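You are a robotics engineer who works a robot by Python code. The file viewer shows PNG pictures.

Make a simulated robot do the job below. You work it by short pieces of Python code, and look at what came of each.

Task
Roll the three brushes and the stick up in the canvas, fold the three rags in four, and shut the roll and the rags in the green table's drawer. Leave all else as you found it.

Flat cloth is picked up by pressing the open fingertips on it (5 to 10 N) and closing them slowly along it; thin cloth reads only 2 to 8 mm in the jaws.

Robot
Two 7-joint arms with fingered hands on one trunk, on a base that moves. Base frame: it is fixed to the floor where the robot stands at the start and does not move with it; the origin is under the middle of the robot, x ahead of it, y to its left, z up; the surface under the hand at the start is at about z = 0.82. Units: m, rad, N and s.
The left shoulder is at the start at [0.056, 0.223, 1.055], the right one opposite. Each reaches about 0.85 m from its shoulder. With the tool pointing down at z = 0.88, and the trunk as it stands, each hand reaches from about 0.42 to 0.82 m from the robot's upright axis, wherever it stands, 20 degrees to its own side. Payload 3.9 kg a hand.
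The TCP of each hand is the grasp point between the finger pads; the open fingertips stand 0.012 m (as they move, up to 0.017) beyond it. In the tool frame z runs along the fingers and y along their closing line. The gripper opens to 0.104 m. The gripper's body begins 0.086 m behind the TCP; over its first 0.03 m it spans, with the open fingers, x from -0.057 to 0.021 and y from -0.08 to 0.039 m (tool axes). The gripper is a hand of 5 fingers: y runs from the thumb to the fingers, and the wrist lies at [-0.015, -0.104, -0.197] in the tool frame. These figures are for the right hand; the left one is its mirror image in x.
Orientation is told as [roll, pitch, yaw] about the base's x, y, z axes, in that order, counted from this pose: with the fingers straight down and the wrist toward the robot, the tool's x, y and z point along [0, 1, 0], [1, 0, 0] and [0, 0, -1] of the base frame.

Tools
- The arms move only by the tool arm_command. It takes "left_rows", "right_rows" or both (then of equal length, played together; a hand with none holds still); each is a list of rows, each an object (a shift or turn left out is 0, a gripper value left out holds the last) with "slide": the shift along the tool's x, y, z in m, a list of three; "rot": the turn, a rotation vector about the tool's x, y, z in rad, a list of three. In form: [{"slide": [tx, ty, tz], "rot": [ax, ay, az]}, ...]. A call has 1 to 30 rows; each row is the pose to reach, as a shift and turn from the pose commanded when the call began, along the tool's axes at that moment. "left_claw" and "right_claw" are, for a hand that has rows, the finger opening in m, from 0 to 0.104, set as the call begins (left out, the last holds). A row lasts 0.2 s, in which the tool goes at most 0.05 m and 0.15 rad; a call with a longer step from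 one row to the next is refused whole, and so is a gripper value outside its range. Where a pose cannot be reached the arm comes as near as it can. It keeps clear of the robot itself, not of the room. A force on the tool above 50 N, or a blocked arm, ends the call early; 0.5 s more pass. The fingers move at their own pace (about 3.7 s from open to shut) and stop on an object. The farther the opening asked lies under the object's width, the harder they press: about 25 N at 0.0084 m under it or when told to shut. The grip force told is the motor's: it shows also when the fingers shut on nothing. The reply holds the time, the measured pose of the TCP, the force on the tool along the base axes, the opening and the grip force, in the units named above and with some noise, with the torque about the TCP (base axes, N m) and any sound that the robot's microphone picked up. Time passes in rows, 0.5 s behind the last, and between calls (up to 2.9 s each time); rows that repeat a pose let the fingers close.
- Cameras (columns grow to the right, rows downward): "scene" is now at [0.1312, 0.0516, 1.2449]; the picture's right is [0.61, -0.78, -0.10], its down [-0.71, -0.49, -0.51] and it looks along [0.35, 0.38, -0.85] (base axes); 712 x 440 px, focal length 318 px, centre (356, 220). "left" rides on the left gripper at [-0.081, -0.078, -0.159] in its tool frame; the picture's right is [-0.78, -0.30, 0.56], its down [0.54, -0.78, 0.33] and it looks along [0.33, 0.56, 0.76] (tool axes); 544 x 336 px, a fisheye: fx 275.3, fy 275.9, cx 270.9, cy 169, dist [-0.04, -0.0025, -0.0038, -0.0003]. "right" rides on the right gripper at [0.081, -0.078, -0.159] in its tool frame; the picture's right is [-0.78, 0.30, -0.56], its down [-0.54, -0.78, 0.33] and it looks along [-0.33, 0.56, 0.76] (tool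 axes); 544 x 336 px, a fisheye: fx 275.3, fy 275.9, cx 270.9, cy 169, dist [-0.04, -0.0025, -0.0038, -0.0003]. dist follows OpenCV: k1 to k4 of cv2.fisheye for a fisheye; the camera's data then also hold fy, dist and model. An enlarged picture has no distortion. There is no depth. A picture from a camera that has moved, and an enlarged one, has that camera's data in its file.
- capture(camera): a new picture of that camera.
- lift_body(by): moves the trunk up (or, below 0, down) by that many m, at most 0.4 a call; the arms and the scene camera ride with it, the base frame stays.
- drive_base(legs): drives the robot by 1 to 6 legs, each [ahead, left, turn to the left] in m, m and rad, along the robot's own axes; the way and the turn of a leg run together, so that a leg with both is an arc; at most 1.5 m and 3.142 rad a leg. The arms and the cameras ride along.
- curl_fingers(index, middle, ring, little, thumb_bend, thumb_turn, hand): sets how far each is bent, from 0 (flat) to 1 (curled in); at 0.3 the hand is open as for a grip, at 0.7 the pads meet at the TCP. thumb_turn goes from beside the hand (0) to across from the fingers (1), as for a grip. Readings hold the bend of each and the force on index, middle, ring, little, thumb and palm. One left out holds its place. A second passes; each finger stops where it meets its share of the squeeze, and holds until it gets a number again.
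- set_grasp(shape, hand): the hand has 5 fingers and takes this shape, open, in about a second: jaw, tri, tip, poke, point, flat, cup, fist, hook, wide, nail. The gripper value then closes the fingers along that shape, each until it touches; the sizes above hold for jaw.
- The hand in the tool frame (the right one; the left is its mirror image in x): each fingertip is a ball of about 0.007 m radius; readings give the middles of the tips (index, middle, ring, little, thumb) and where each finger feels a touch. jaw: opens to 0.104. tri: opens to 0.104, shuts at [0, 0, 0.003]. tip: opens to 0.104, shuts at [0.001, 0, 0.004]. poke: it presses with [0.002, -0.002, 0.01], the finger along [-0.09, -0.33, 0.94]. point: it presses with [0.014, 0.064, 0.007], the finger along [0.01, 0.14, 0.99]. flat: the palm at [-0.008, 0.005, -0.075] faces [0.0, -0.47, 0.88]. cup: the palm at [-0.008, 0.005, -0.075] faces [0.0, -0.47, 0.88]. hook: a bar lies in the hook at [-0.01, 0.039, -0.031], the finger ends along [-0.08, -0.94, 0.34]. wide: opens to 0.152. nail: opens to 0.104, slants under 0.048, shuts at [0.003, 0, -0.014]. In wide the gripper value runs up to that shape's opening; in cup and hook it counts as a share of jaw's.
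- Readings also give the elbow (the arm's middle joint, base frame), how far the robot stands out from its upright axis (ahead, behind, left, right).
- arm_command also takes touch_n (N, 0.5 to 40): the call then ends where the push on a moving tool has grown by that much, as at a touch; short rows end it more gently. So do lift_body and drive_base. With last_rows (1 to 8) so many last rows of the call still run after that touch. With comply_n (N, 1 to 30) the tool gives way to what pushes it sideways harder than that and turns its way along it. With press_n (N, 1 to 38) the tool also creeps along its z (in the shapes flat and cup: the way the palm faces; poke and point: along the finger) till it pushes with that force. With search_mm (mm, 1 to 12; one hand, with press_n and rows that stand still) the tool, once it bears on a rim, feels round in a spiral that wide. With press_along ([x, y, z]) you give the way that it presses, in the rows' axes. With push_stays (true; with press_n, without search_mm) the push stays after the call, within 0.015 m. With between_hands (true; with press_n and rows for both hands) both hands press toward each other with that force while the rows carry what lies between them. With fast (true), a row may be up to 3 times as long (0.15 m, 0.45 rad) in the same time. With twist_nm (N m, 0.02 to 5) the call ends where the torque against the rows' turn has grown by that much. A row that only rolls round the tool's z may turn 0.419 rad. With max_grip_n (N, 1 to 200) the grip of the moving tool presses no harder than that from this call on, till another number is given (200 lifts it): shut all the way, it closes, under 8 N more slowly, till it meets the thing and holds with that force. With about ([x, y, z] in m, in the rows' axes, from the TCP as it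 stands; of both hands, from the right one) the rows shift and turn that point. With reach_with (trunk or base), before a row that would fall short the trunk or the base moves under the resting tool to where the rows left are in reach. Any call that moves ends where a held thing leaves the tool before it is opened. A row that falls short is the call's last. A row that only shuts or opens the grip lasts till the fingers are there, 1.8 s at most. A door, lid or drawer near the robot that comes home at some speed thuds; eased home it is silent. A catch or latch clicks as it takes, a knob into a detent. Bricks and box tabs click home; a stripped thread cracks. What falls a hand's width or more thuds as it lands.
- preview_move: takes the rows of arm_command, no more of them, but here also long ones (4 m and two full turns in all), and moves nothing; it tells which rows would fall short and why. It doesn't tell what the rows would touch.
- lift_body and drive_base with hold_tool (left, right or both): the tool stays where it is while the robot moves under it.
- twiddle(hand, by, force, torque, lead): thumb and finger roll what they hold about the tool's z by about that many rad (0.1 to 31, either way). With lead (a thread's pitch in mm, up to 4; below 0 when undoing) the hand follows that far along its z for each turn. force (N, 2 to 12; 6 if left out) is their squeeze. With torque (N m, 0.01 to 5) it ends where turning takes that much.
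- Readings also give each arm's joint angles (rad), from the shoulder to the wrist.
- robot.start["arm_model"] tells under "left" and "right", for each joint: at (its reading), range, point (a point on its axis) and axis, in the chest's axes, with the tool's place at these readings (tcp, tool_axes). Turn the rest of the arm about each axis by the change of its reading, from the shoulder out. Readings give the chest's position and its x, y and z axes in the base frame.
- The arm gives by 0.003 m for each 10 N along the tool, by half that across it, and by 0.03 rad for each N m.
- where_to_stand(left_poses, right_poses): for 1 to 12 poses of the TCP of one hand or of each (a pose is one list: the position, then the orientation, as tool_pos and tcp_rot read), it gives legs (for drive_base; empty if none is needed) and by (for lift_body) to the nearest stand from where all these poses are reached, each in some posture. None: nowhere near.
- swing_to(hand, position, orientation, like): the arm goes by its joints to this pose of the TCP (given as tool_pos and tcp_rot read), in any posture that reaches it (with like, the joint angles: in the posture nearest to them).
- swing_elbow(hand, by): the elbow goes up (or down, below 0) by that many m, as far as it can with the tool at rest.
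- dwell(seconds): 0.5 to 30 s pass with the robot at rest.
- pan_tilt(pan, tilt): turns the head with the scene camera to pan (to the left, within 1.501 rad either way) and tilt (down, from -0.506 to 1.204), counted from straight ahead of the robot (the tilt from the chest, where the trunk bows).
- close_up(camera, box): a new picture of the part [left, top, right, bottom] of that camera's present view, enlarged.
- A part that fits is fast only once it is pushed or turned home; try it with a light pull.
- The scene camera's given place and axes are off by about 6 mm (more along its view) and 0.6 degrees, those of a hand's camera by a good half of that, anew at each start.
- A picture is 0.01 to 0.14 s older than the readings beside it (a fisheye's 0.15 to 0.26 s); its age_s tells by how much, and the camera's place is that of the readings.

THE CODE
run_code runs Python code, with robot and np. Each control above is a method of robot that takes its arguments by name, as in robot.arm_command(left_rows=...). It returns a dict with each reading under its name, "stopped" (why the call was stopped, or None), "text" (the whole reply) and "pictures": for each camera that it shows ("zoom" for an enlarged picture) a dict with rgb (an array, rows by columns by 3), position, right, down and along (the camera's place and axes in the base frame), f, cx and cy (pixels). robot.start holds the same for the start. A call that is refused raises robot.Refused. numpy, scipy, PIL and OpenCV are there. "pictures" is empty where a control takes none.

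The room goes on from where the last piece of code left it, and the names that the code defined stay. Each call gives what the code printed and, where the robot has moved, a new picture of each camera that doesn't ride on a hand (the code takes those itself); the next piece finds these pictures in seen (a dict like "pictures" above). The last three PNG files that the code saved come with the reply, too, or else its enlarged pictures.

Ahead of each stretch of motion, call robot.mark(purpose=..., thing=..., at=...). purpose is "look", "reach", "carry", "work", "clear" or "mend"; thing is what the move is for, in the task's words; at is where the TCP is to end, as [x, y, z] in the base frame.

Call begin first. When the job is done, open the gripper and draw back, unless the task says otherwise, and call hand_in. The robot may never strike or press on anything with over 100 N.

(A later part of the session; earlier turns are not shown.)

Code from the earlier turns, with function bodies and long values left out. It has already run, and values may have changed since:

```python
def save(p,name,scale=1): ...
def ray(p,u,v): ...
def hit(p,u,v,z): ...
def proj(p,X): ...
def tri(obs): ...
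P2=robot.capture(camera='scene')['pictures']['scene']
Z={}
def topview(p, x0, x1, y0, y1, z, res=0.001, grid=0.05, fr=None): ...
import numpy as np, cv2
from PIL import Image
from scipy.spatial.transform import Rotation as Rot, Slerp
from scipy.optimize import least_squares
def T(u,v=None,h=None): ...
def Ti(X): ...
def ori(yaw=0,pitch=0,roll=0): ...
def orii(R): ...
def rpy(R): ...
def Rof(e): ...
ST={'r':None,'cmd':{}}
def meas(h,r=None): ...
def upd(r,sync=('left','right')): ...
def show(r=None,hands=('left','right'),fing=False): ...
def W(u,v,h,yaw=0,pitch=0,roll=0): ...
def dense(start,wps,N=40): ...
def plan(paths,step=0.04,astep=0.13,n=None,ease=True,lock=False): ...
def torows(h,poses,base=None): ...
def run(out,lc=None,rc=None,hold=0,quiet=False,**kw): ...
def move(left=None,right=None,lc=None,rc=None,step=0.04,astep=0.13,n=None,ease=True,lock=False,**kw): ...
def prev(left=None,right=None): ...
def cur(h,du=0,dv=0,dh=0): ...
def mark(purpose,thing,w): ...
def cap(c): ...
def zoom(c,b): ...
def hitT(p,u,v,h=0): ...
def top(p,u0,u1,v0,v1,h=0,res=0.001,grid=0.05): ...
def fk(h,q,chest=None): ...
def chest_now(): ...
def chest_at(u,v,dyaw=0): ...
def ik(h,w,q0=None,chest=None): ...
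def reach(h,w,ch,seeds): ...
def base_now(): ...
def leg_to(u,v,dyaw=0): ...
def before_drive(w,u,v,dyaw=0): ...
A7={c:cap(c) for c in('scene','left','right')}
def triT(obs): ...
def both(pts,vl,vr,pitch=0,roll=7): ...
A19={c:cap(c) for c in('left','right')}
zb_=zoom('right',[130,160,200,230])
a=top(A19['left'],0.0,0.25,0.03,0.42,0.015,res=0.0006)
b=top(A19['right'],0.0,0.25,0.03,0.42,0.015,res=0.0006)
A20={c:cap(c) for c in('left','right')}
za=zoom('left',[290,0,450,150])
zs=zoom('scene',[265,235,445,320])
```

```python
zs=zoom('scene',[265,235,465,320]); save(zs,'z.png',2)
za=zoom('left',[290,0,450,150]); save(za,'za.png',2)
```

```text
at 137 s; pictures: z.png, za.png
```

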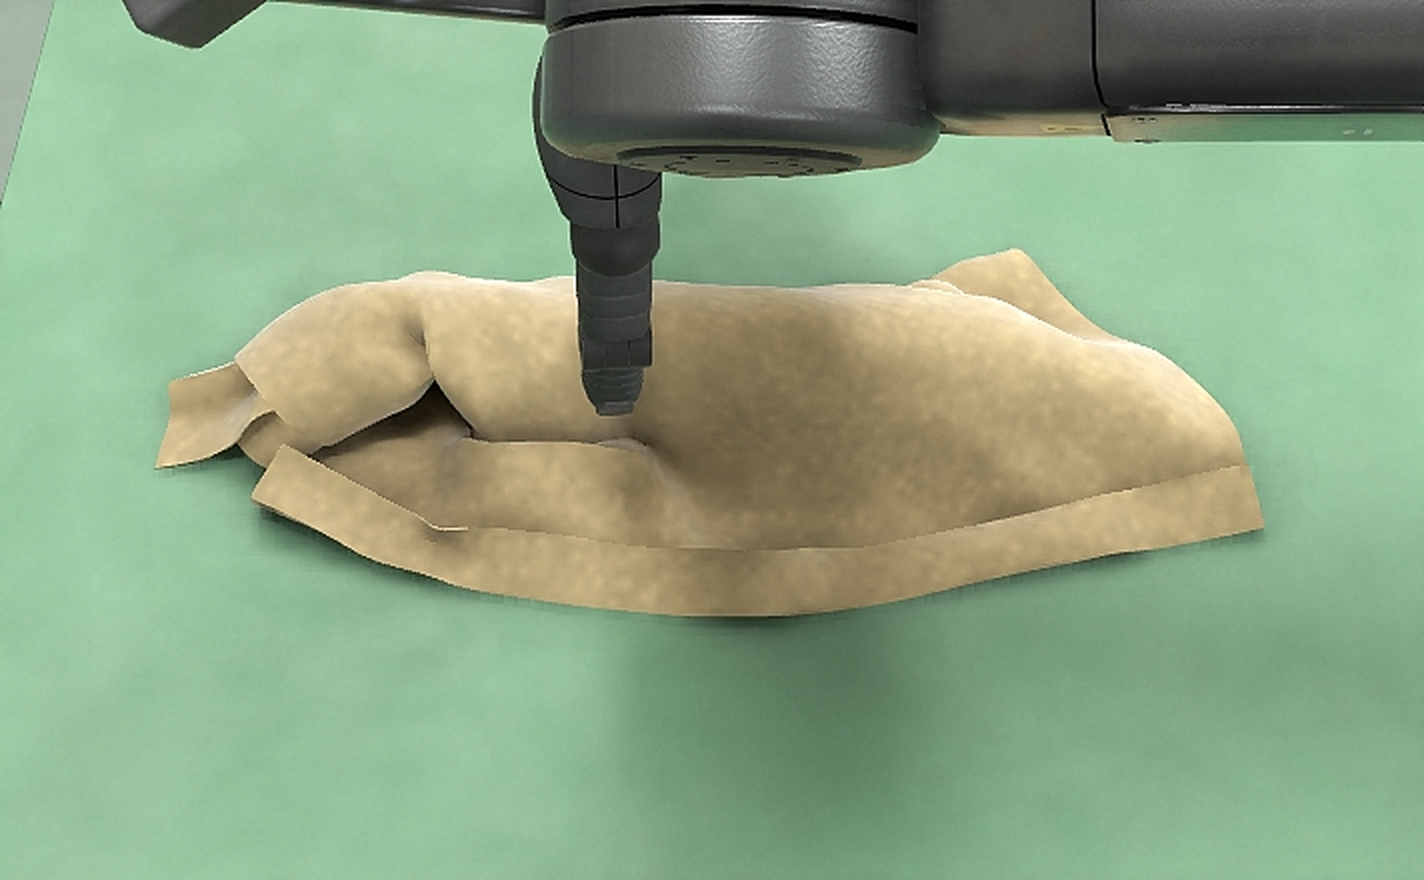

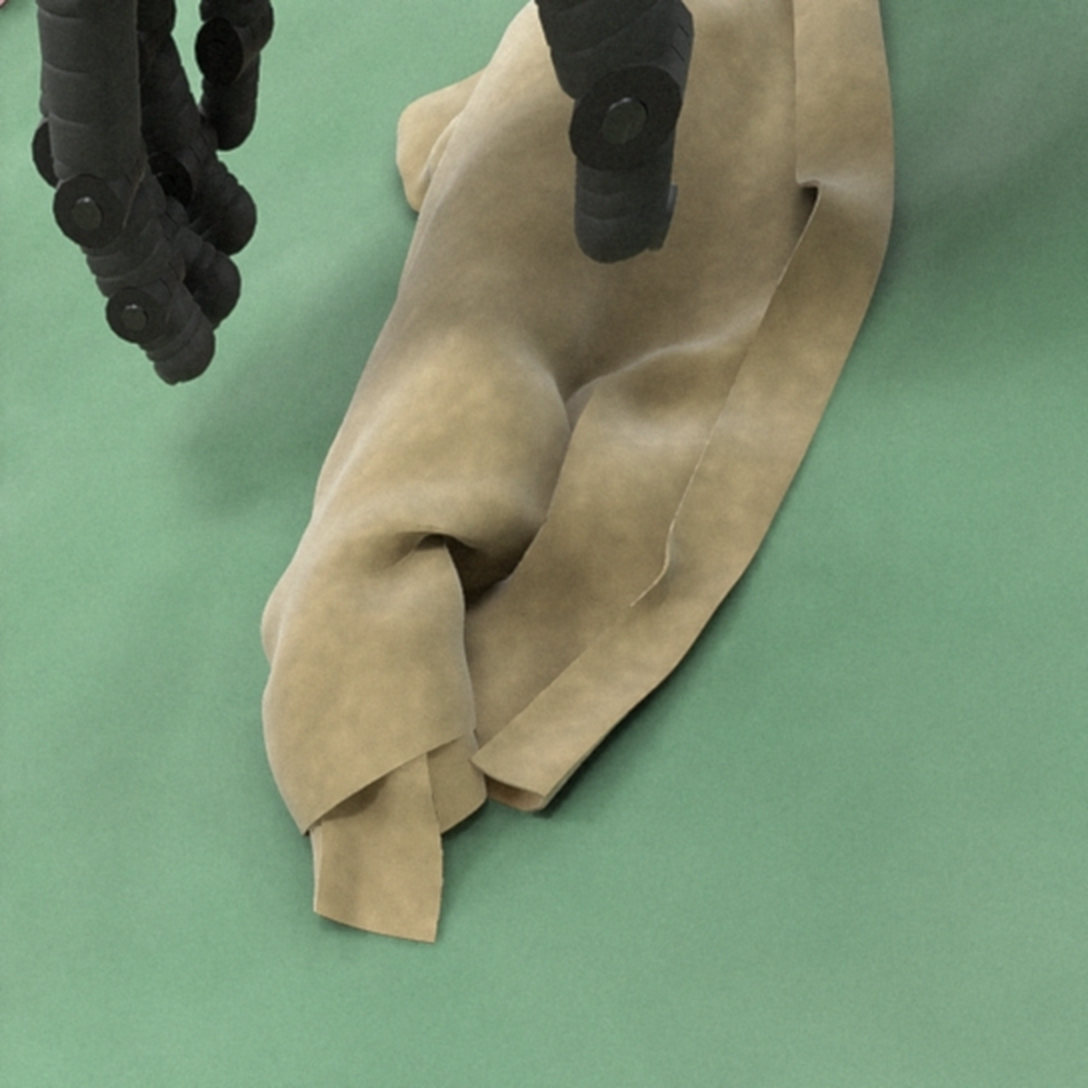

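```python
S7=A7['scene']
data=[]
for sp,tp in [((0.033,0.375),(0.029,0.3615)),((0.031,0.086),(0.029,0.078)),((0.372,0.372),(0.357,0.354)),((0.368,0.079),(0.354,0.070))]:
    data.append((S7,proj(S7,T(sp[0],sp[1],0)),T(tp[0],tp[1],0)))
for (u,v),tp in [((500,514),(0.029,0.078)),((662,323),(0.354,0.070)),((289,441),(0.029,0.3615)),((482,289),(0.357,0.354))]:
    data.append((P2,np.array([u/2,v/2]),T(tp[0],tp[1],0)))
zb=Z['brush']
for (u,v),tp in [((337,648),(0.051,-0.106,0.007)),((789,205),(0.319,-0.190,0.0065)),((917,226),(0.321,-0.242,0.0065)),((660,227),(0.286,-0.146,0.007)),((543,277),(0.241,-0.111,0.008))]:
    X=hit(zb,u/2,v/2,0.83); data.append((P2,proj(P2,X),T(*tp)))
def corr(p,x):
    M=np.array([p['right'],p['down'],p['along']]).T; q=dict(p)
    M2=M@Rot.from_rotvec(x[3:]).as_matrix()
    q['position']=np.array(p['position'])+M@x[:3]; q['right'],q['down'],q['along']=M2.T
    return q
def f(x): return np.r_[np.concatenate([(proj(corr(p,x),X)-uv)/1.0 for p,uv,X in data]),x[:3]/np.array([0.006,0.006,0.012]),x[3:]/0.01]
s=least_squares(f,np.zeros(6)); XS=s.x; print(XS,np.round(s.fun[:-6],1))
def cap(c):
    p=robot.capture(camera=c)['pictures'][c]; return corr(p,XS) if c=='scene' else p
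def zoom(c,b):
    p=robot.close_up(camera=c,box=[int(round(x)) for x in b])['pictures']['zoom']; return corr(p,XS) if c=='scene' else p
zs=zoom('scene',[255,215,475,345])
a=top(zs,0.0,0.25,-0.02,0.42,0.008,res=0.0005); b=top(A20['right'],0.0,0.25,-0.02,0.42,0.008,res=0.0005)
Image.fromarray(np.vstack([a,b])).save('a.png')
for n,(u,v) in dict(tNL=(237,456),tNR=(1149,769),tFR=(1125,271),tFL=(553,206)).items(): print(n,hitT(corr(P2,XS),u/2,v/2))
```

```text
[ 0.0025  0.0004  0.0088 -0.0094  0.0122 -0.0081] [-0.2 -0.1 -0.6 -0.5  0.9  0.   0.2  0.8  0.9  0.5  1.8  0.4 -1.7  1.3  0.9 -0.4 -0.8 -0.6 -0.4 -0.7  0.1 -0.4  0.   0.1 -0.2 -0. ]
tNL [-0.0029  0.397   0.    ]
tNR [ 0.0021 -0.4396  0.    ]
tFR [ 0.6356 -0.4401  0.    ]
tFL [ 0.6125  0.4082 -0.    ]
at 137 s; pictures: a.png
```

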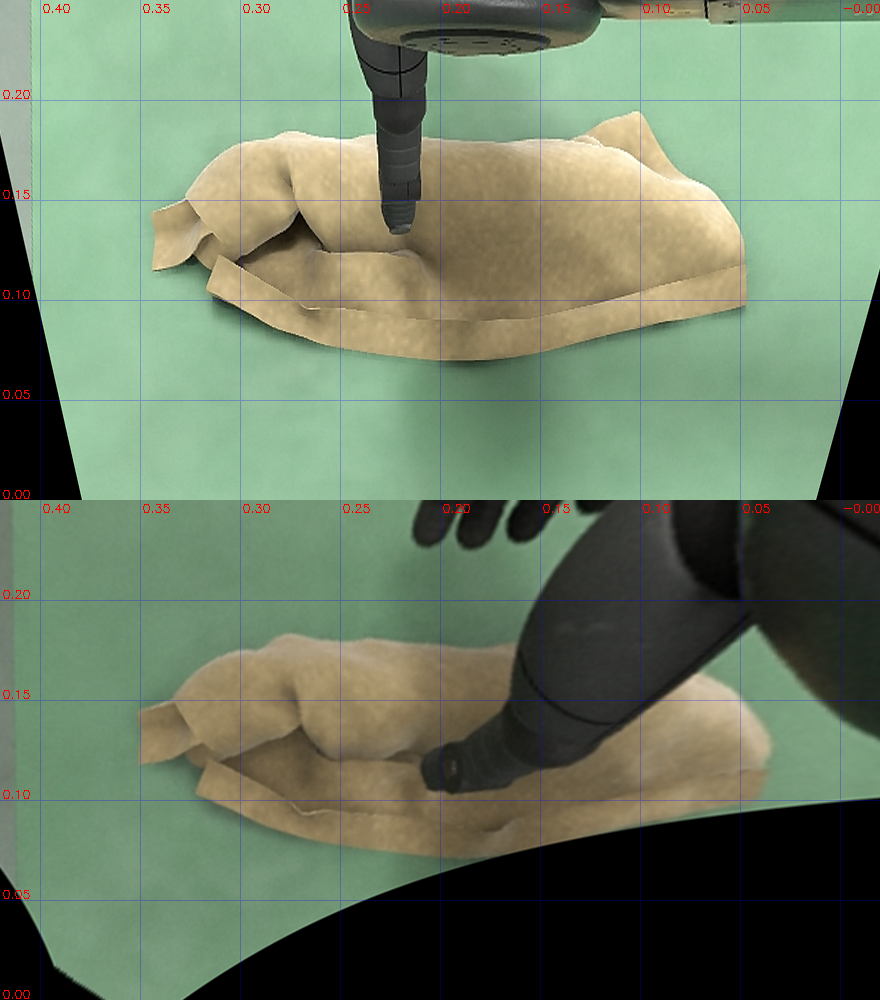

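```python
wl=W(0.094,0.272,0.035,-20,0,-7); wr=W(0.095,0.088,0.035,12,0,7)
mark('mend','hem of the canvas, to open the crumpled roll',wr)
r=move(left=[W(0.115,0.37,0.07,-30,0,-4),wl],right=[W(0.115,0.12,0.062,7,0,6),wr],lc=0.022,rc=0.022,step=0.025)
A21={c:cap(c) for c in('left','right')}
a=top(A21['left'],0.03,0.25,-0.0,0.40,0.004,res=0.0005); b=top(A21['right'],0.03,0.25,-0.0,0.40,0.004,res=0.0005)
Image.fromarray(np.vstack([a,b])).save('a.png'); save(A21['left'],'left.png',2); save(A21['right'],'right.png',2)
show(fing=True)
```

```text
left uvh [0.0939 0.2723 0.0349] ypr [-20.3   0.   -6.7] F [0.3 0.2 0.5] w 0.0208 gf 0.1 ff [0.1, 0.0, 0.0, 0.0, 0.0, 0.0] q [ 0.83  0.5  -0.86  2.02  0.62 -1.48  0.74]
right uvh [0.0951 0.0883 0.0348] ypr [12.  -0.2  7.3] F [-0.  -0.2 -0.1] w 0.0216 gf 0.1 ff [0.1, 0.1, 0.1, 0.1, 0.0, 0.1] q [ 1.63  0.88 -1.83  2.1  -2.32  0.96 -1.82]
  > left joints allow a turn about the tool's z of: [3.665, -2.094]
  > right joints allow a turn about the tool's z of: [5.411, -0.524]
left uvh [0.0939 0.2723 0.0349] ypr [-20.3   0.   -6.7] F [0.3 0.2 0.5] w 0.0208 gf 0.1 ff [0.1, 0.0, 0.0, 0.0, 0.0, 0.0] q [ 0.83  0.5  -0.86  2.02  0.62 -1.48  0.74]
  tips [[0.1084, 0.2604, 0.0322], [0.1145, 0.2754, 0.0296], [0.122, 0.2919, 0.0318], [0.1281, 0.3057, 0.0421], [0.0761, 0.2786, 0.0316]] bend [0.61, 0.61, 0.61, 0.62, 0.62, 1.0]
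right uvh [0.0951 0.0883 0.0348] ypr [12.  -0.2  7.3] F [-0.  -0.2 -0.1] w 0.0216 gf 0.1 ff [0.1, 0.1, 0.1, 0.1, 0.0, 0.1] q [ 1.63  0.88 -1.83  2.1  -2.32  0.96 -1.82]
  tips [[0.1109, 0.0983, 0.0317], [0.1152, 0.0821, 0.0292], [0.1191, 0.0657, 0.0308], [0.1247, 0.049, 0.0418], [0.0763, 0.0843, 0.0322]] bend [0.62, 0.62, 0.61, 0.61, 0.62, 1.0]
  > left joints allow a turn about the tool's z of: [3.665, -2.094]
  > right joints allow a turn about the tool's z of: [5.411, -0.524]
at 140 s; pictures: scene, a.png, left.png, right.png
```

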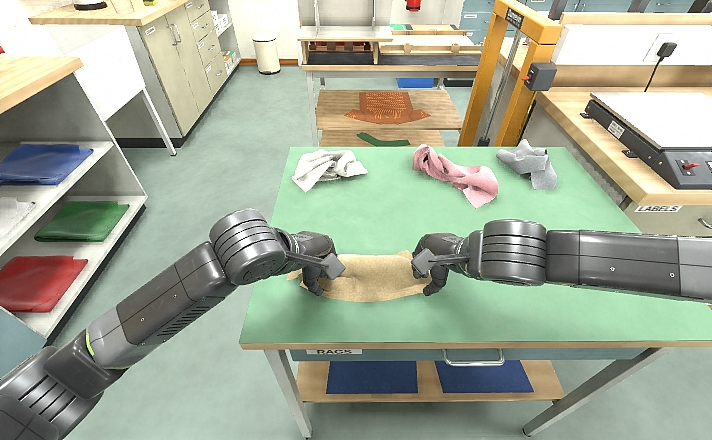

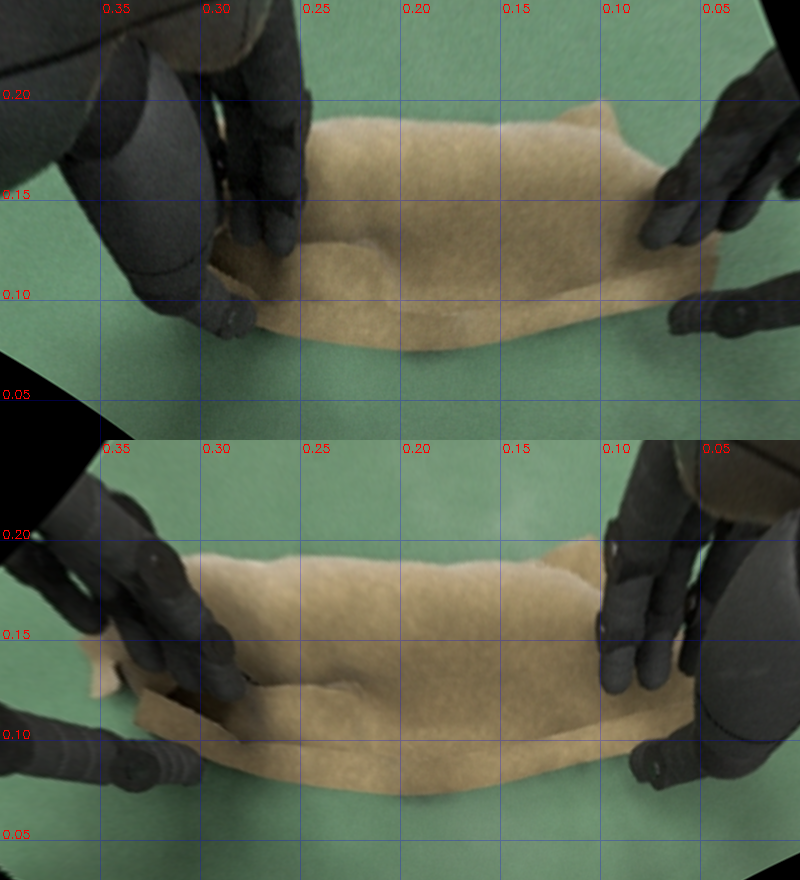

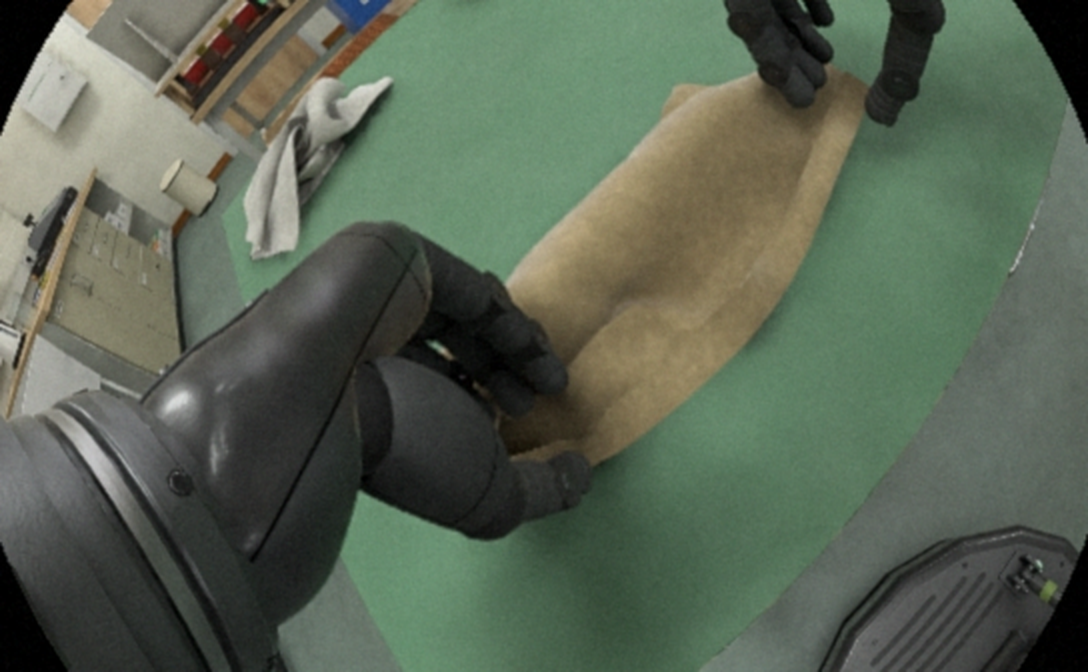

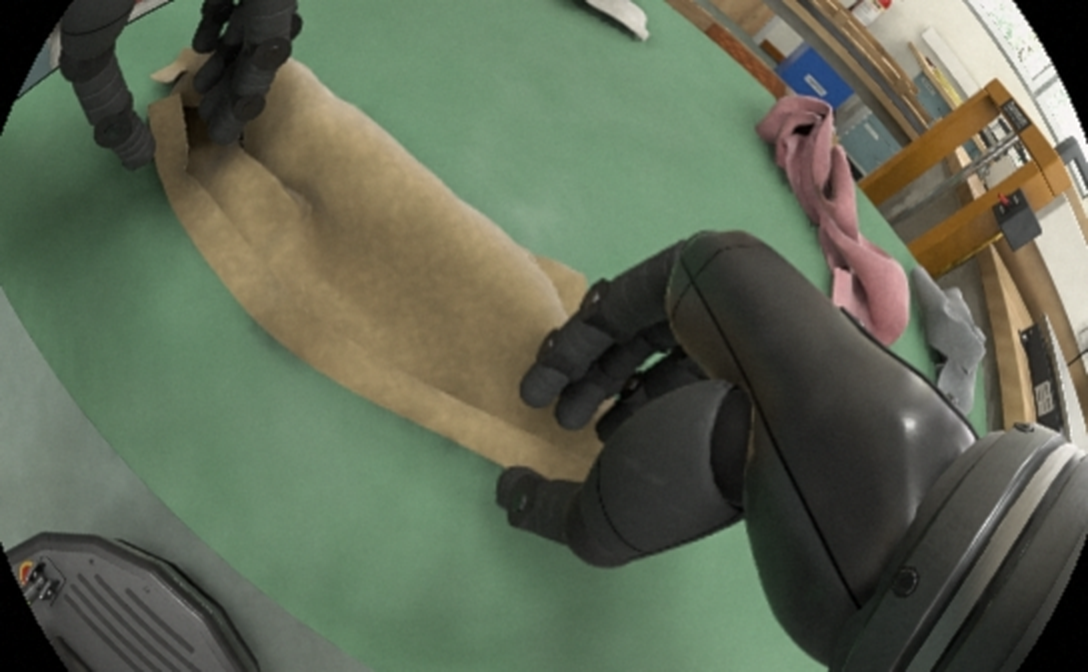

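```python
lib3=r'''
def pinch(hands,press=5,grip=15,shift=None,n=4,hold=2):
    r=move(**{h:[cur(h)] for h in hands},n=1,hold=1,press_n=press,quiet=True)
    tg={}
    for h in hands:
        p,R=ST['cmd'][h]; s=(shift or {}).get(h,0); y=R[:,1].copy(); y[2]=0; y/=np.linalg.norm(y)
        tg[h]=[(p+y*s,R)]
    return move(**tg,n=n,ease=False,hold=hold,press_n=press,max_grip_n=grip,**{h[0]+'c':0 for h in hands})
'''
exec(lib3); open('lib.py','a').write(lib3)
r=move(left=[W(0.095,0.272,0.0138,-20,0,-7)],right=[W(0.099,0.089,0.0138,12,0,7)],step=0.01)
r=pinch(['left','right'],press=4.5)
r=move(left=[W(0.085,0.275,0.035,-15,0,-7),W(0.09,0.277,0.07,-10,0,-7)],right=[W(0.087,0.092,0.035,10,0,7),W(0.09,0.095,0.07,8,0,7)],step=0.012)
A22={c:cap(c) for c in('left','right')}
save(A22['left'],'left.png',2); save(A22['right'],'right.png',2)
save(zoom('scene',[250,170,480,330]),'z.png',2)
```

```text
left uvh [0.0948 0.2717 0.0139] ypr [-19.8  -0.1  -6.7] F [0.3 0.1 0.1] w 0.0208 gf 0.0 ff [0.1, 0.0, 0.0, 0.1, 0.1, 0.0] q [ 0.8   0.49 -0.88  1.99  0.58 -1.43  0.74]
right uvh [0.0985 0.0894 0.0211] ypr [11.9 -0.9  6.3] F [-5.4 -2.5 16.7] w 0.0216 gf 0.1 ff [0.0, 4.6, 5.4, 0.0, 0.0, 0.0] q [ 1.59  0.86 -1.84  2.07 -2.38  0.96 -1.8 ]
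  > right_touch: [-, [-0.0139, 0.0286, 0.0066], [-0.0294, 0.0248, 0.0045], -, -]
  > left joints allow a turn about the tool's z of: [3.665, -0.873]
  > right joints allow a turn about the tool's z of: [5.411, -0.524]
left uvh [0.0959 0.2714 0.0125] ypr [-19.9  -0.1  -6.7] F [ 1.  -0.5  3.7] w 0.0 gf 14.7 ff [0.0, 2.0, 0.0, 0.0, 0.1, 0.0] q [ 0.79  0.5  -0.88  1.99  0.58 -1.42  0.74]
right uvh [0.0991 0.0896 0.0125] ypr [12.   0.1  6.8] F [-0.5  0.3  4.4] w 0.0 gf 15.0 ff [0.0, 0.1, 0.0, 0.1, 0.0, 0.0] q [ 1.58  0.86 -1.84  2.06 -2.38  0.94 -1.81]
  > left_touch: [-, [0.0146, 0.0003, 0.01], -, -, -]
  > left joints allow a turn about the tool's z of: [3.665, -0.873]
  > right joints allow a turn about the tool's z of: [5.411, -0.524]
left uvh [0.089  0.277  0.0685] ypr [-10.1   0.1  -7.3] F [ 0.9 -0.2  0.2] w 0.0 gf 6.9 ff [0.1, 0.0, 0.0, 0.0, 0.1, 0.1] q [ 0.87  0.45 -0.83  2.09  0.56 -1.67  0.92]
right uvh [0.0895 0.095  0.0681] ypr [ 8.1 -0.1  7. ] F [-0.4 -0.  -0.5] w 0.0 gf 2.8 ff [0.0, 0.1, 0.0, 0.0, 0.0, 0.0] q [ 1.67  0.87 -1.77  2.15 -2.27  1.1  -1.75]
  > left joints allow a turn about the tool's z of: [3.84, -1.92]
  > right joints allow a turn about the tool's z of: [5.411, -0.698]
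at 152 s; pictures: scene, left.png, right.png, z.png
```

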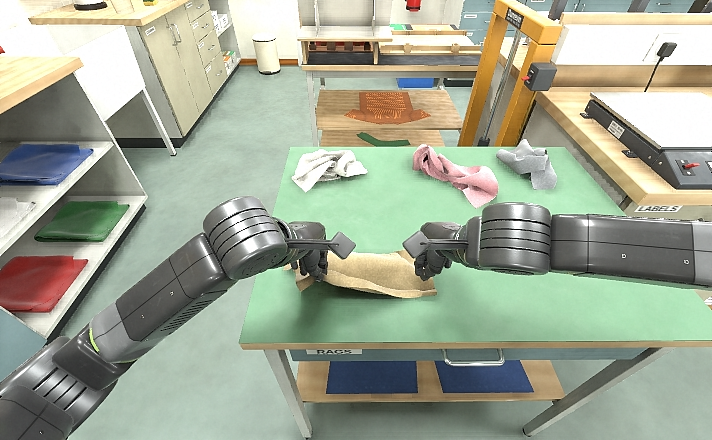

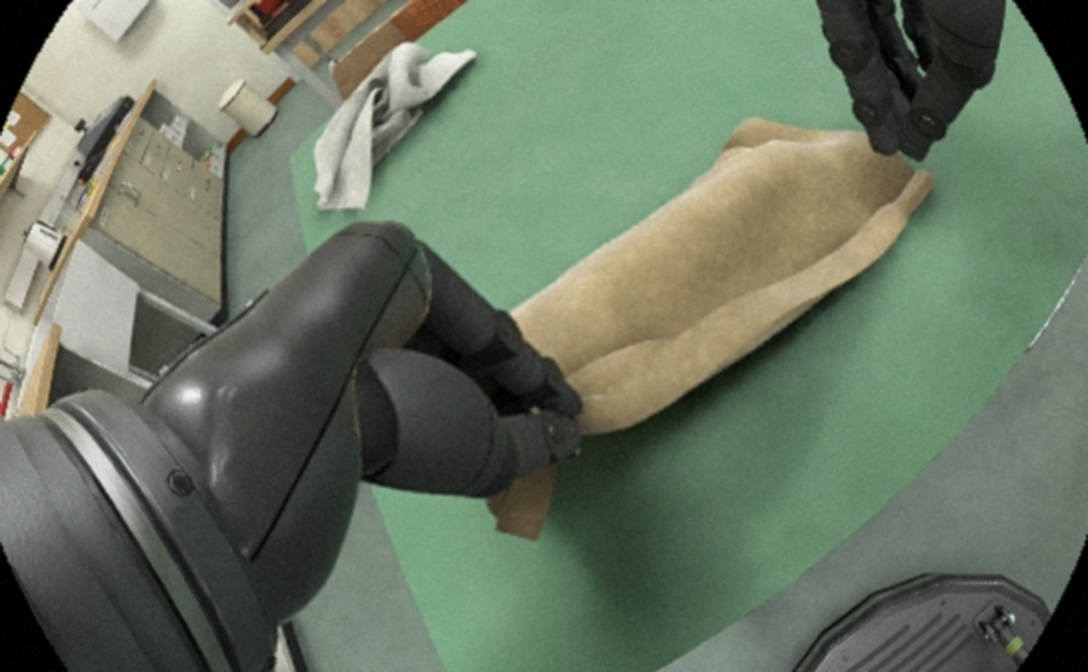

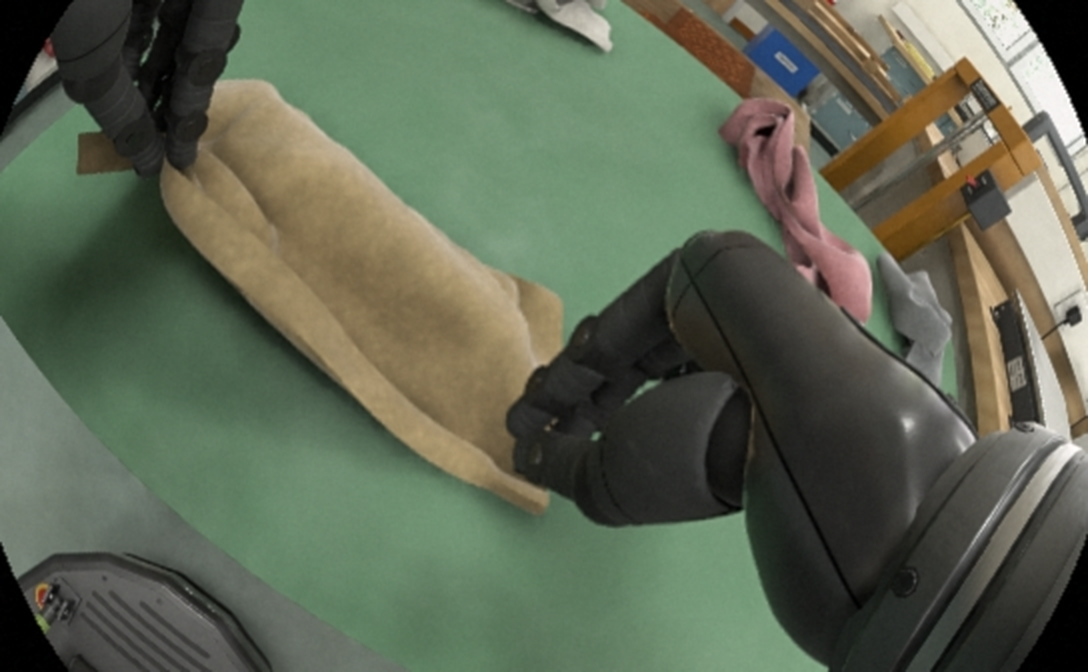

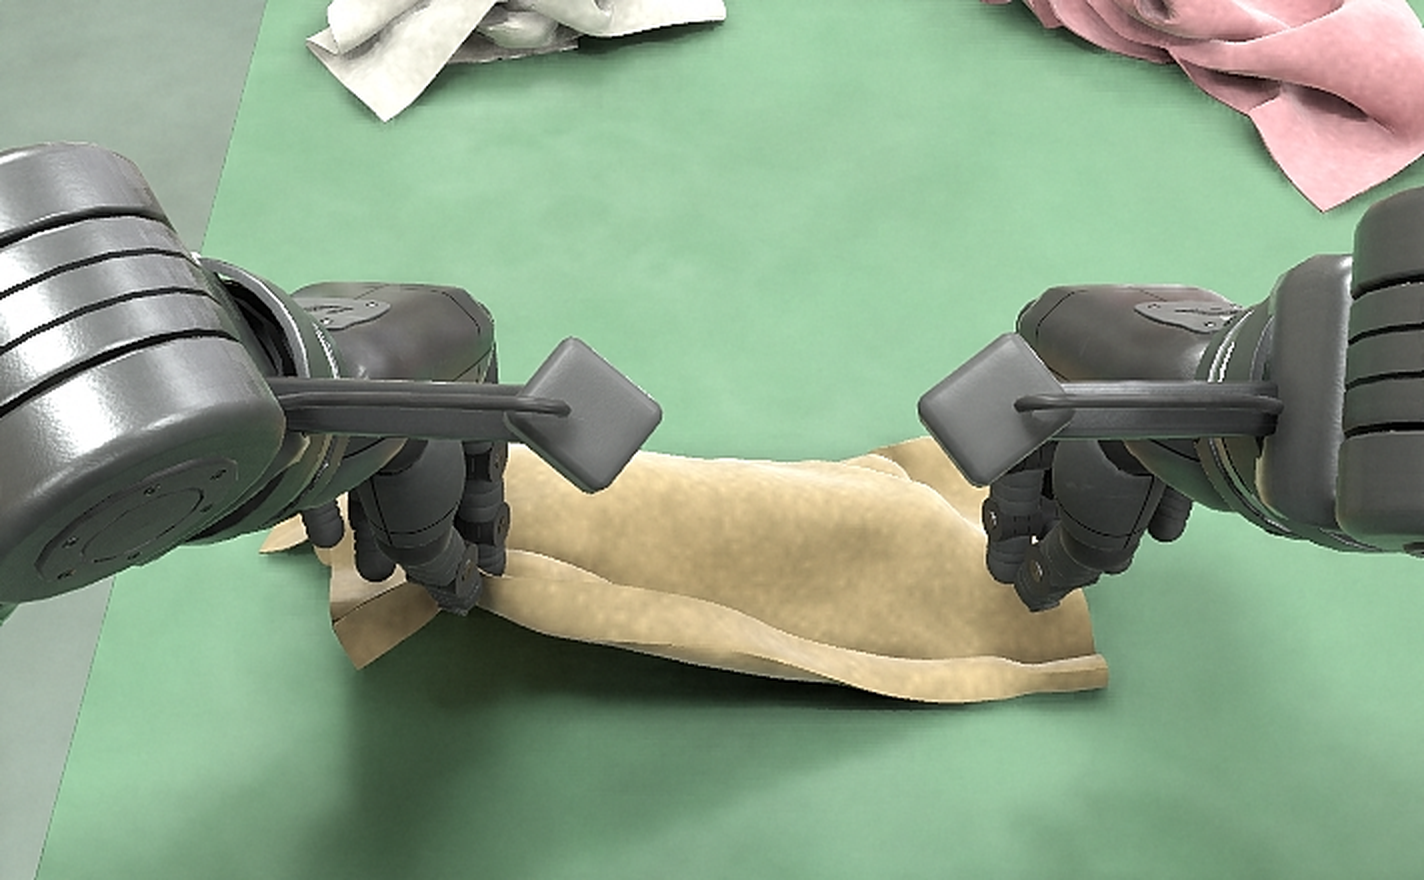

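```python
mark('mend','open the outer layer of the canvas',W(0.2,0.28,0.13))
r=move(left=[W(0.105,0.28,0.10,-8,0,-7),W(0.15,0.283,0.128,-6,0,-7),W(0.20,0.285,0.13,-5,0,-7)],right=[W(0.09,0.07,0.075,10,0,7)],rc=0.025,step=0.012)
A23={c:cap(c) for c in('left','right')}
save(A23['left'],'left.png',2); save(A23['right'],'right.png',2)
save(zoom('scene',[250,170,480,330]),'z.png',2)
```

```text
left uvh [0.2006 0.2857 0.1302] ypr [-4.9 -0.2 -6.9] F [ 0.3 -0.   0.1] w 0.0 gf 6.9 ff [0.0, 0.0, 0.0, 0.0, 0.0, 0.1] q [ 1.11  0.32 -0.76  1.68  0.61 -1.64  0.78]
right uvh [0.0896 0.0697 0.0756] ypr [9.6 0.  7.1] F [-0.2 -0.1  0. ] w 0.0247 gf 0.0 ff [0.0, 0.0, 0.1, 0.0, 0.0, 0.0] q [ 1.7   0.95 -1.77  2.16 -2.21  1.04 -1.86]
  > left joints allow a turn about the tool's z of: [2.269, -2.094]
  > right joints allow a turn about the tool's z of: [5.411, -0.524]
at 156 s; pictures: scene, left.png, right.png, z.png
```

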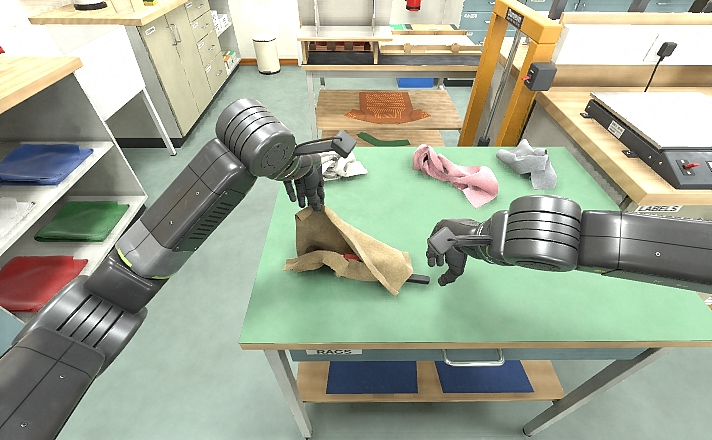

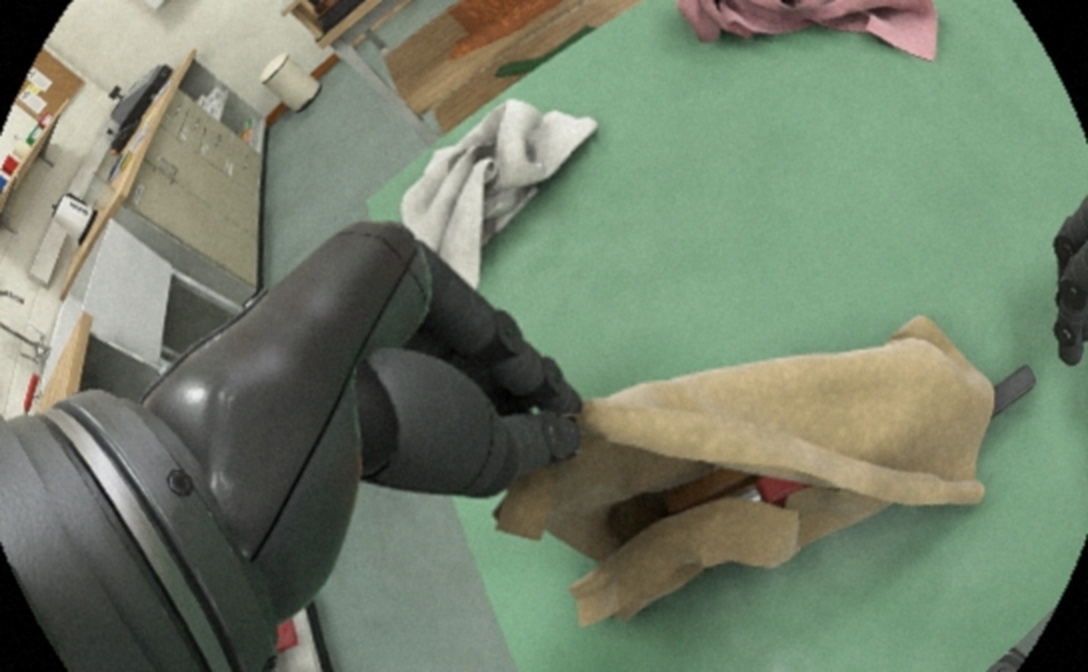

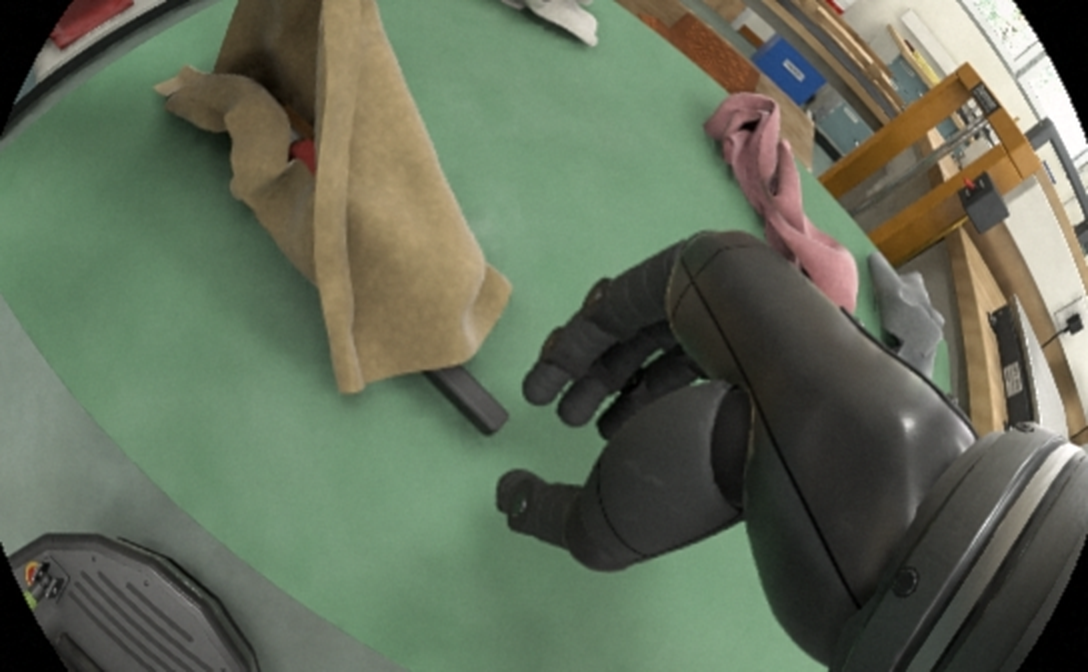

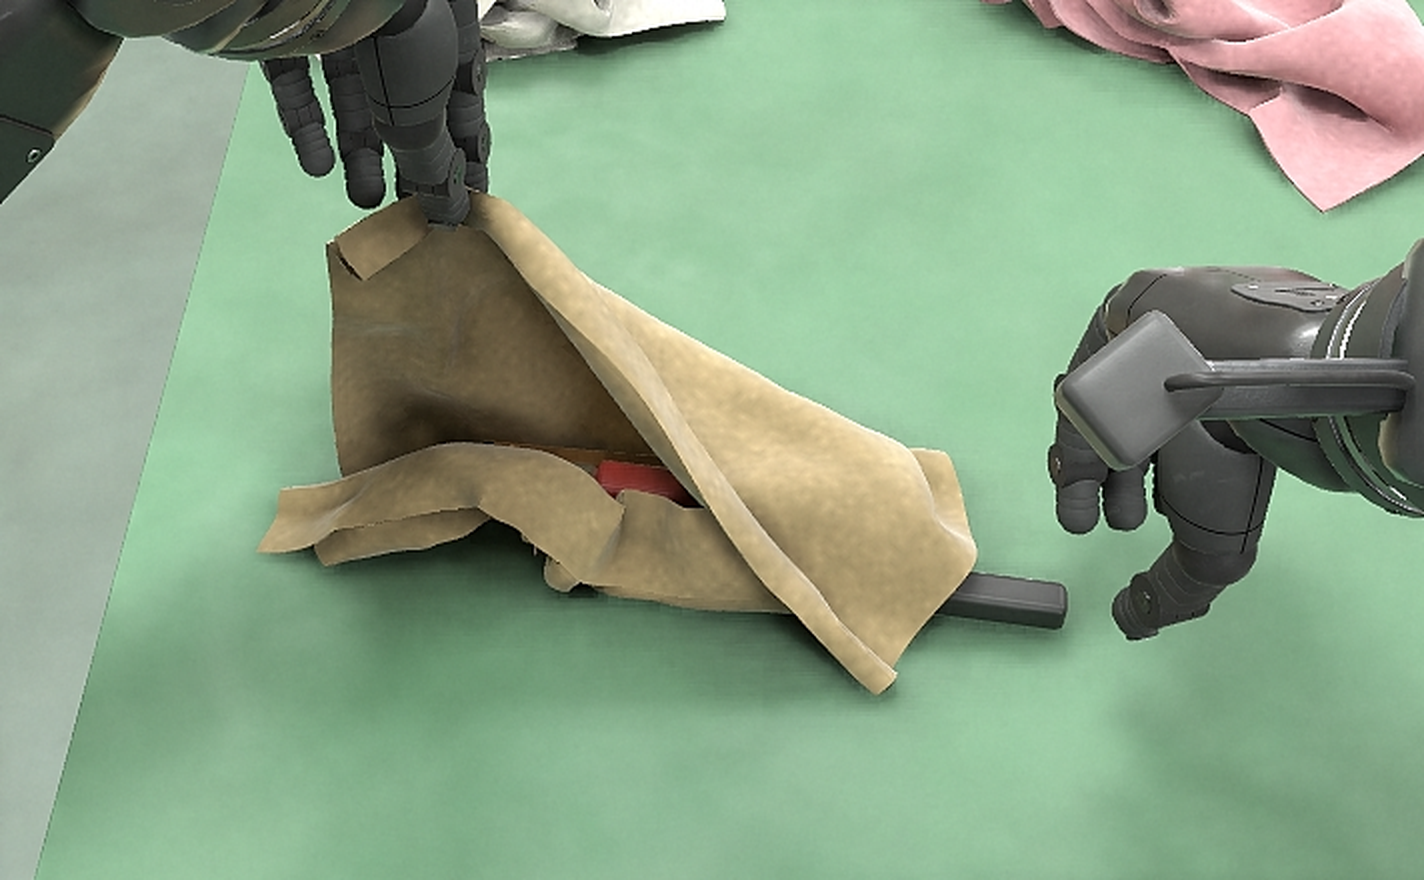

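```python
l,rr=A23['left'],A23['right']; zs=zoom('scene',[250,170,480,330])
print('corner',triT([(l,980/2,492/2),(rr,350/2,390/2),(zs,885/2,686/2)]))
print('black end',triT([(l,1028/2,376/2),(rr,498/2,422/2),(zs,1064/2,600/2)]))
print('hem mid',triT([(l,900/2,490/2),(rr,335/2,300/2),(zs,800/2,612/2)]))
print('side bump',triT([(l,992/2,390/2),(rr,466/2,362/2),(zs,975/2,555/2)]))
b=top(rr,0.03,0.25,-0.0,0.40,0.004,res=0.0005); Image.fromarray(b).save('a.png')
```

```text
corner (array([0.09  , 0.134 , 0.0034]), [0.0029, 0.0032, 0.0015])
black end (array([0.1204, 0.0695, 0.0092]), [0.0006, 0.0023, 0.002])
hem mid (array([0.121 , 0.1669, 0.0026]), [0.0031, 0.0042, 0.0068])
side bump (array([0.1295, 0.1007, 0.022 ]), [0.0005, 0.0015, 0.0013])
at 156 s; pictures: a.png
```

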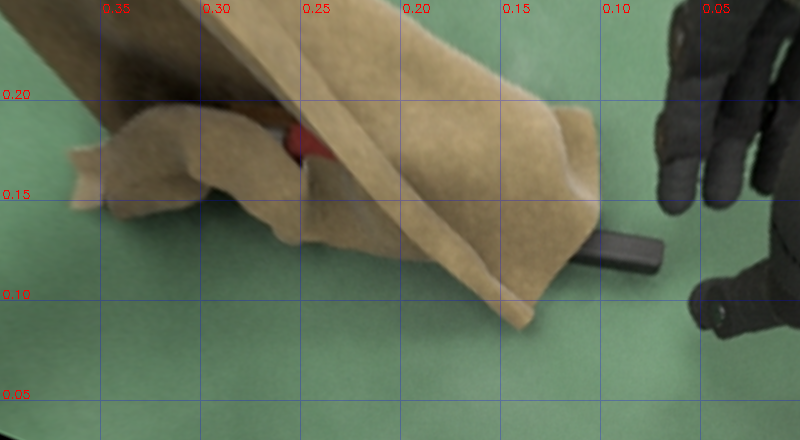

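```python
mark('mend','draw the canvas off the brushes',W(0.27,0.28,0.26))
r=move(left=[W(0.235,0.283,0.17,-5,-8,-7),W(0.27,0.28,0.25,-5,-20,-7)],step=0.012)
A24={c:cap(c) for c in('right',)}
save(A24['right'],'right.png',2)
save(zoom('scene',[220,110,500,330]),'z.png',2)
```

```text
left uvh [0.2701 0.2801 0.2506] ypr [ -4.8 -19.8  -7.1] F [-0.  -0.1 -0.5] w 0.0 gf 14.3 ff [0.0, 0.0, 0.0, 0.1, 0.0, 0.0] q [ 1.28  0.29 -0.73  1.6   0.49 -1.46  0.73]
  > left joints allow a turn about the tool's z of: [2.094, -1.047]
at 160 s; pictures: scene, right.png, z.png
```

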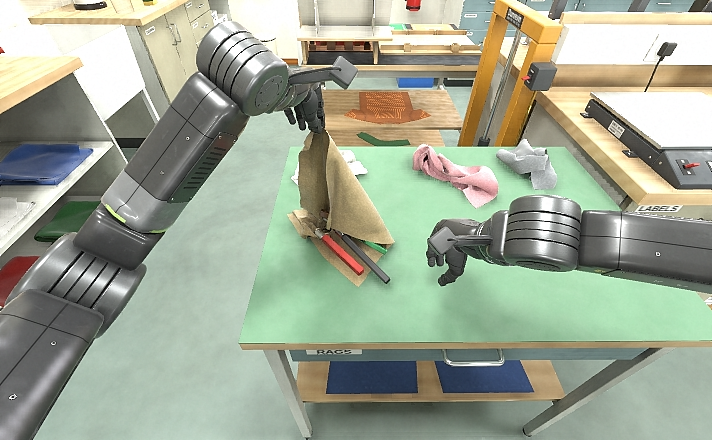

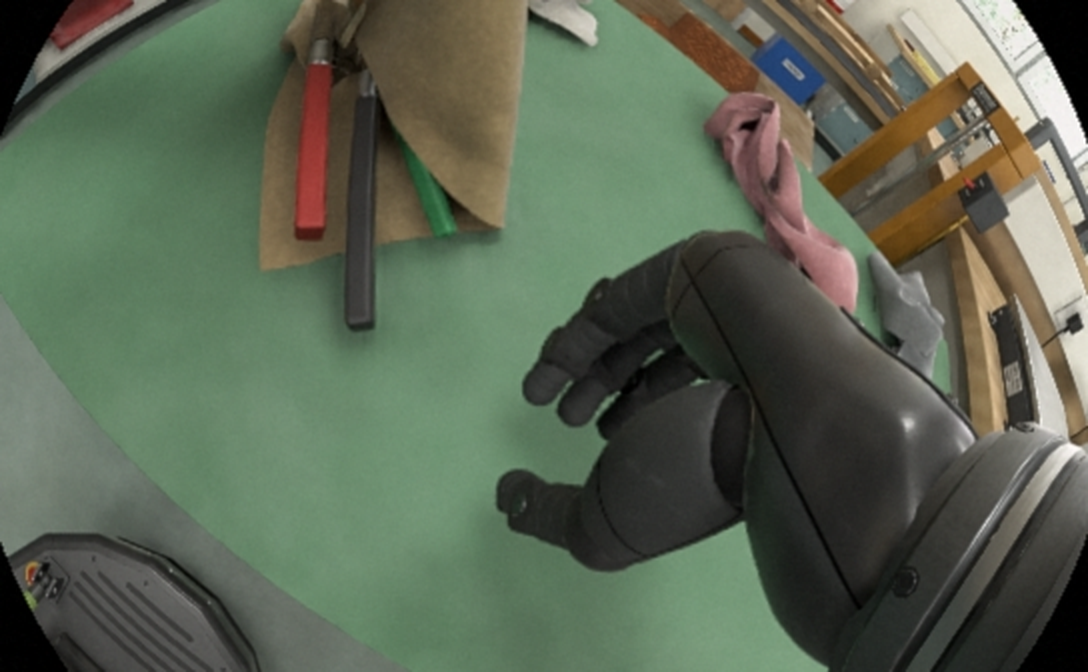

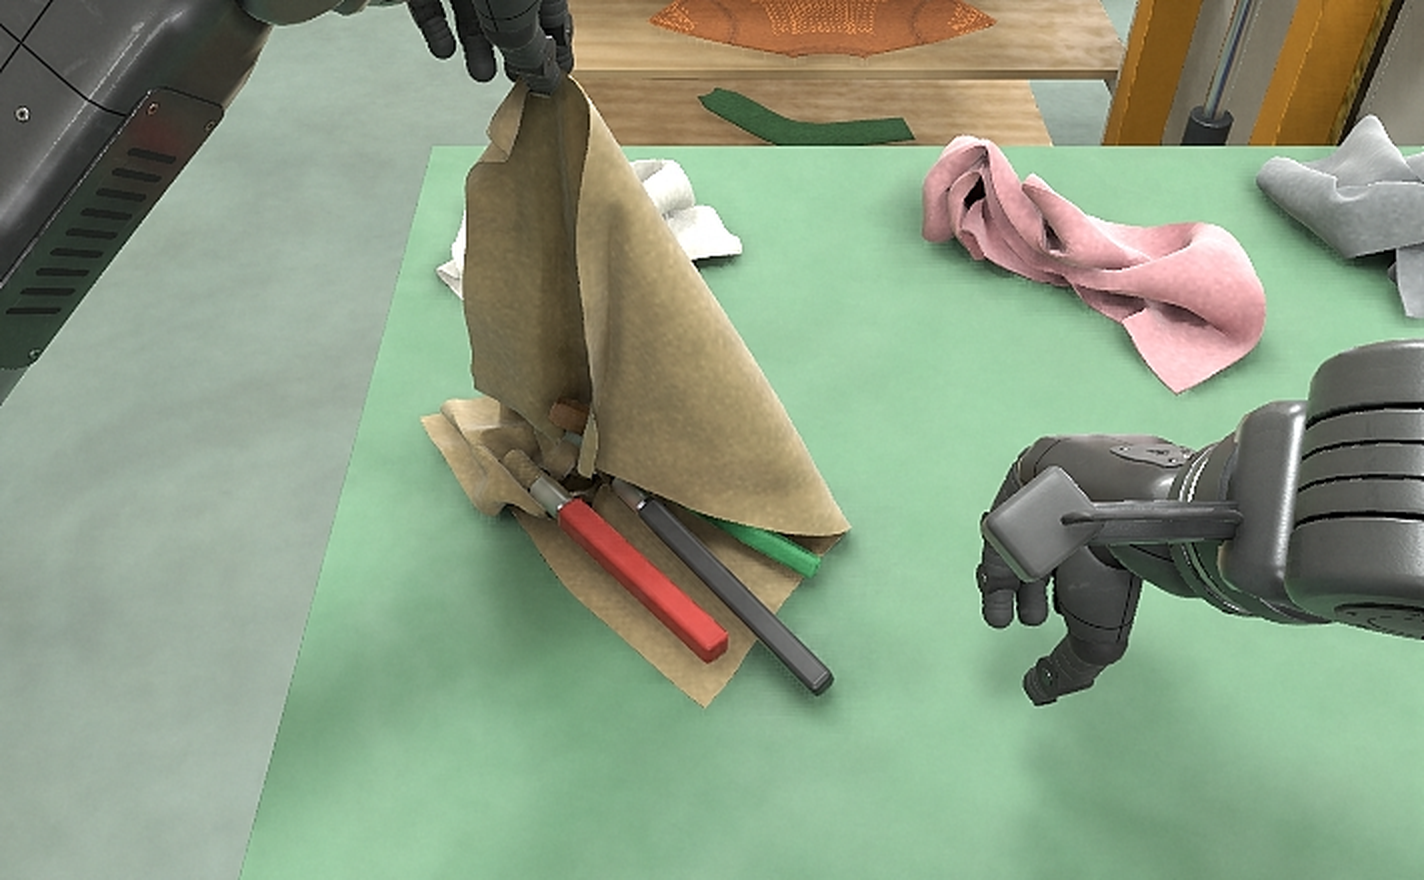

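```python
r=move(left=[W(0.275,0.29,0.33,-5,-35,-7),W(0.27,0.29,0.40,-5,-45,-7)],step=0.012)
A24={c:cap(c) for c in('right',)}
save(zoom('scene',[190,30,520,330]),'z.png',2)
```

```text
left uvh [0.2701 0.2901 0.3995] ypr [ -5.3 -44.8  -6.9] F [ 0.5  0.3 -0.2] w 0.0 gf 6.9 ff [0.0, 0.0, 0.0, 0.1, 0.0, 0.0] q [ 1.39  0.33 -0.68  1.73  0.33 -1.32  0.74]
  > left joints allow a turn about the tool's z of: [2.618, -1.571]
at 166 s; pictures: scene, z.png
```

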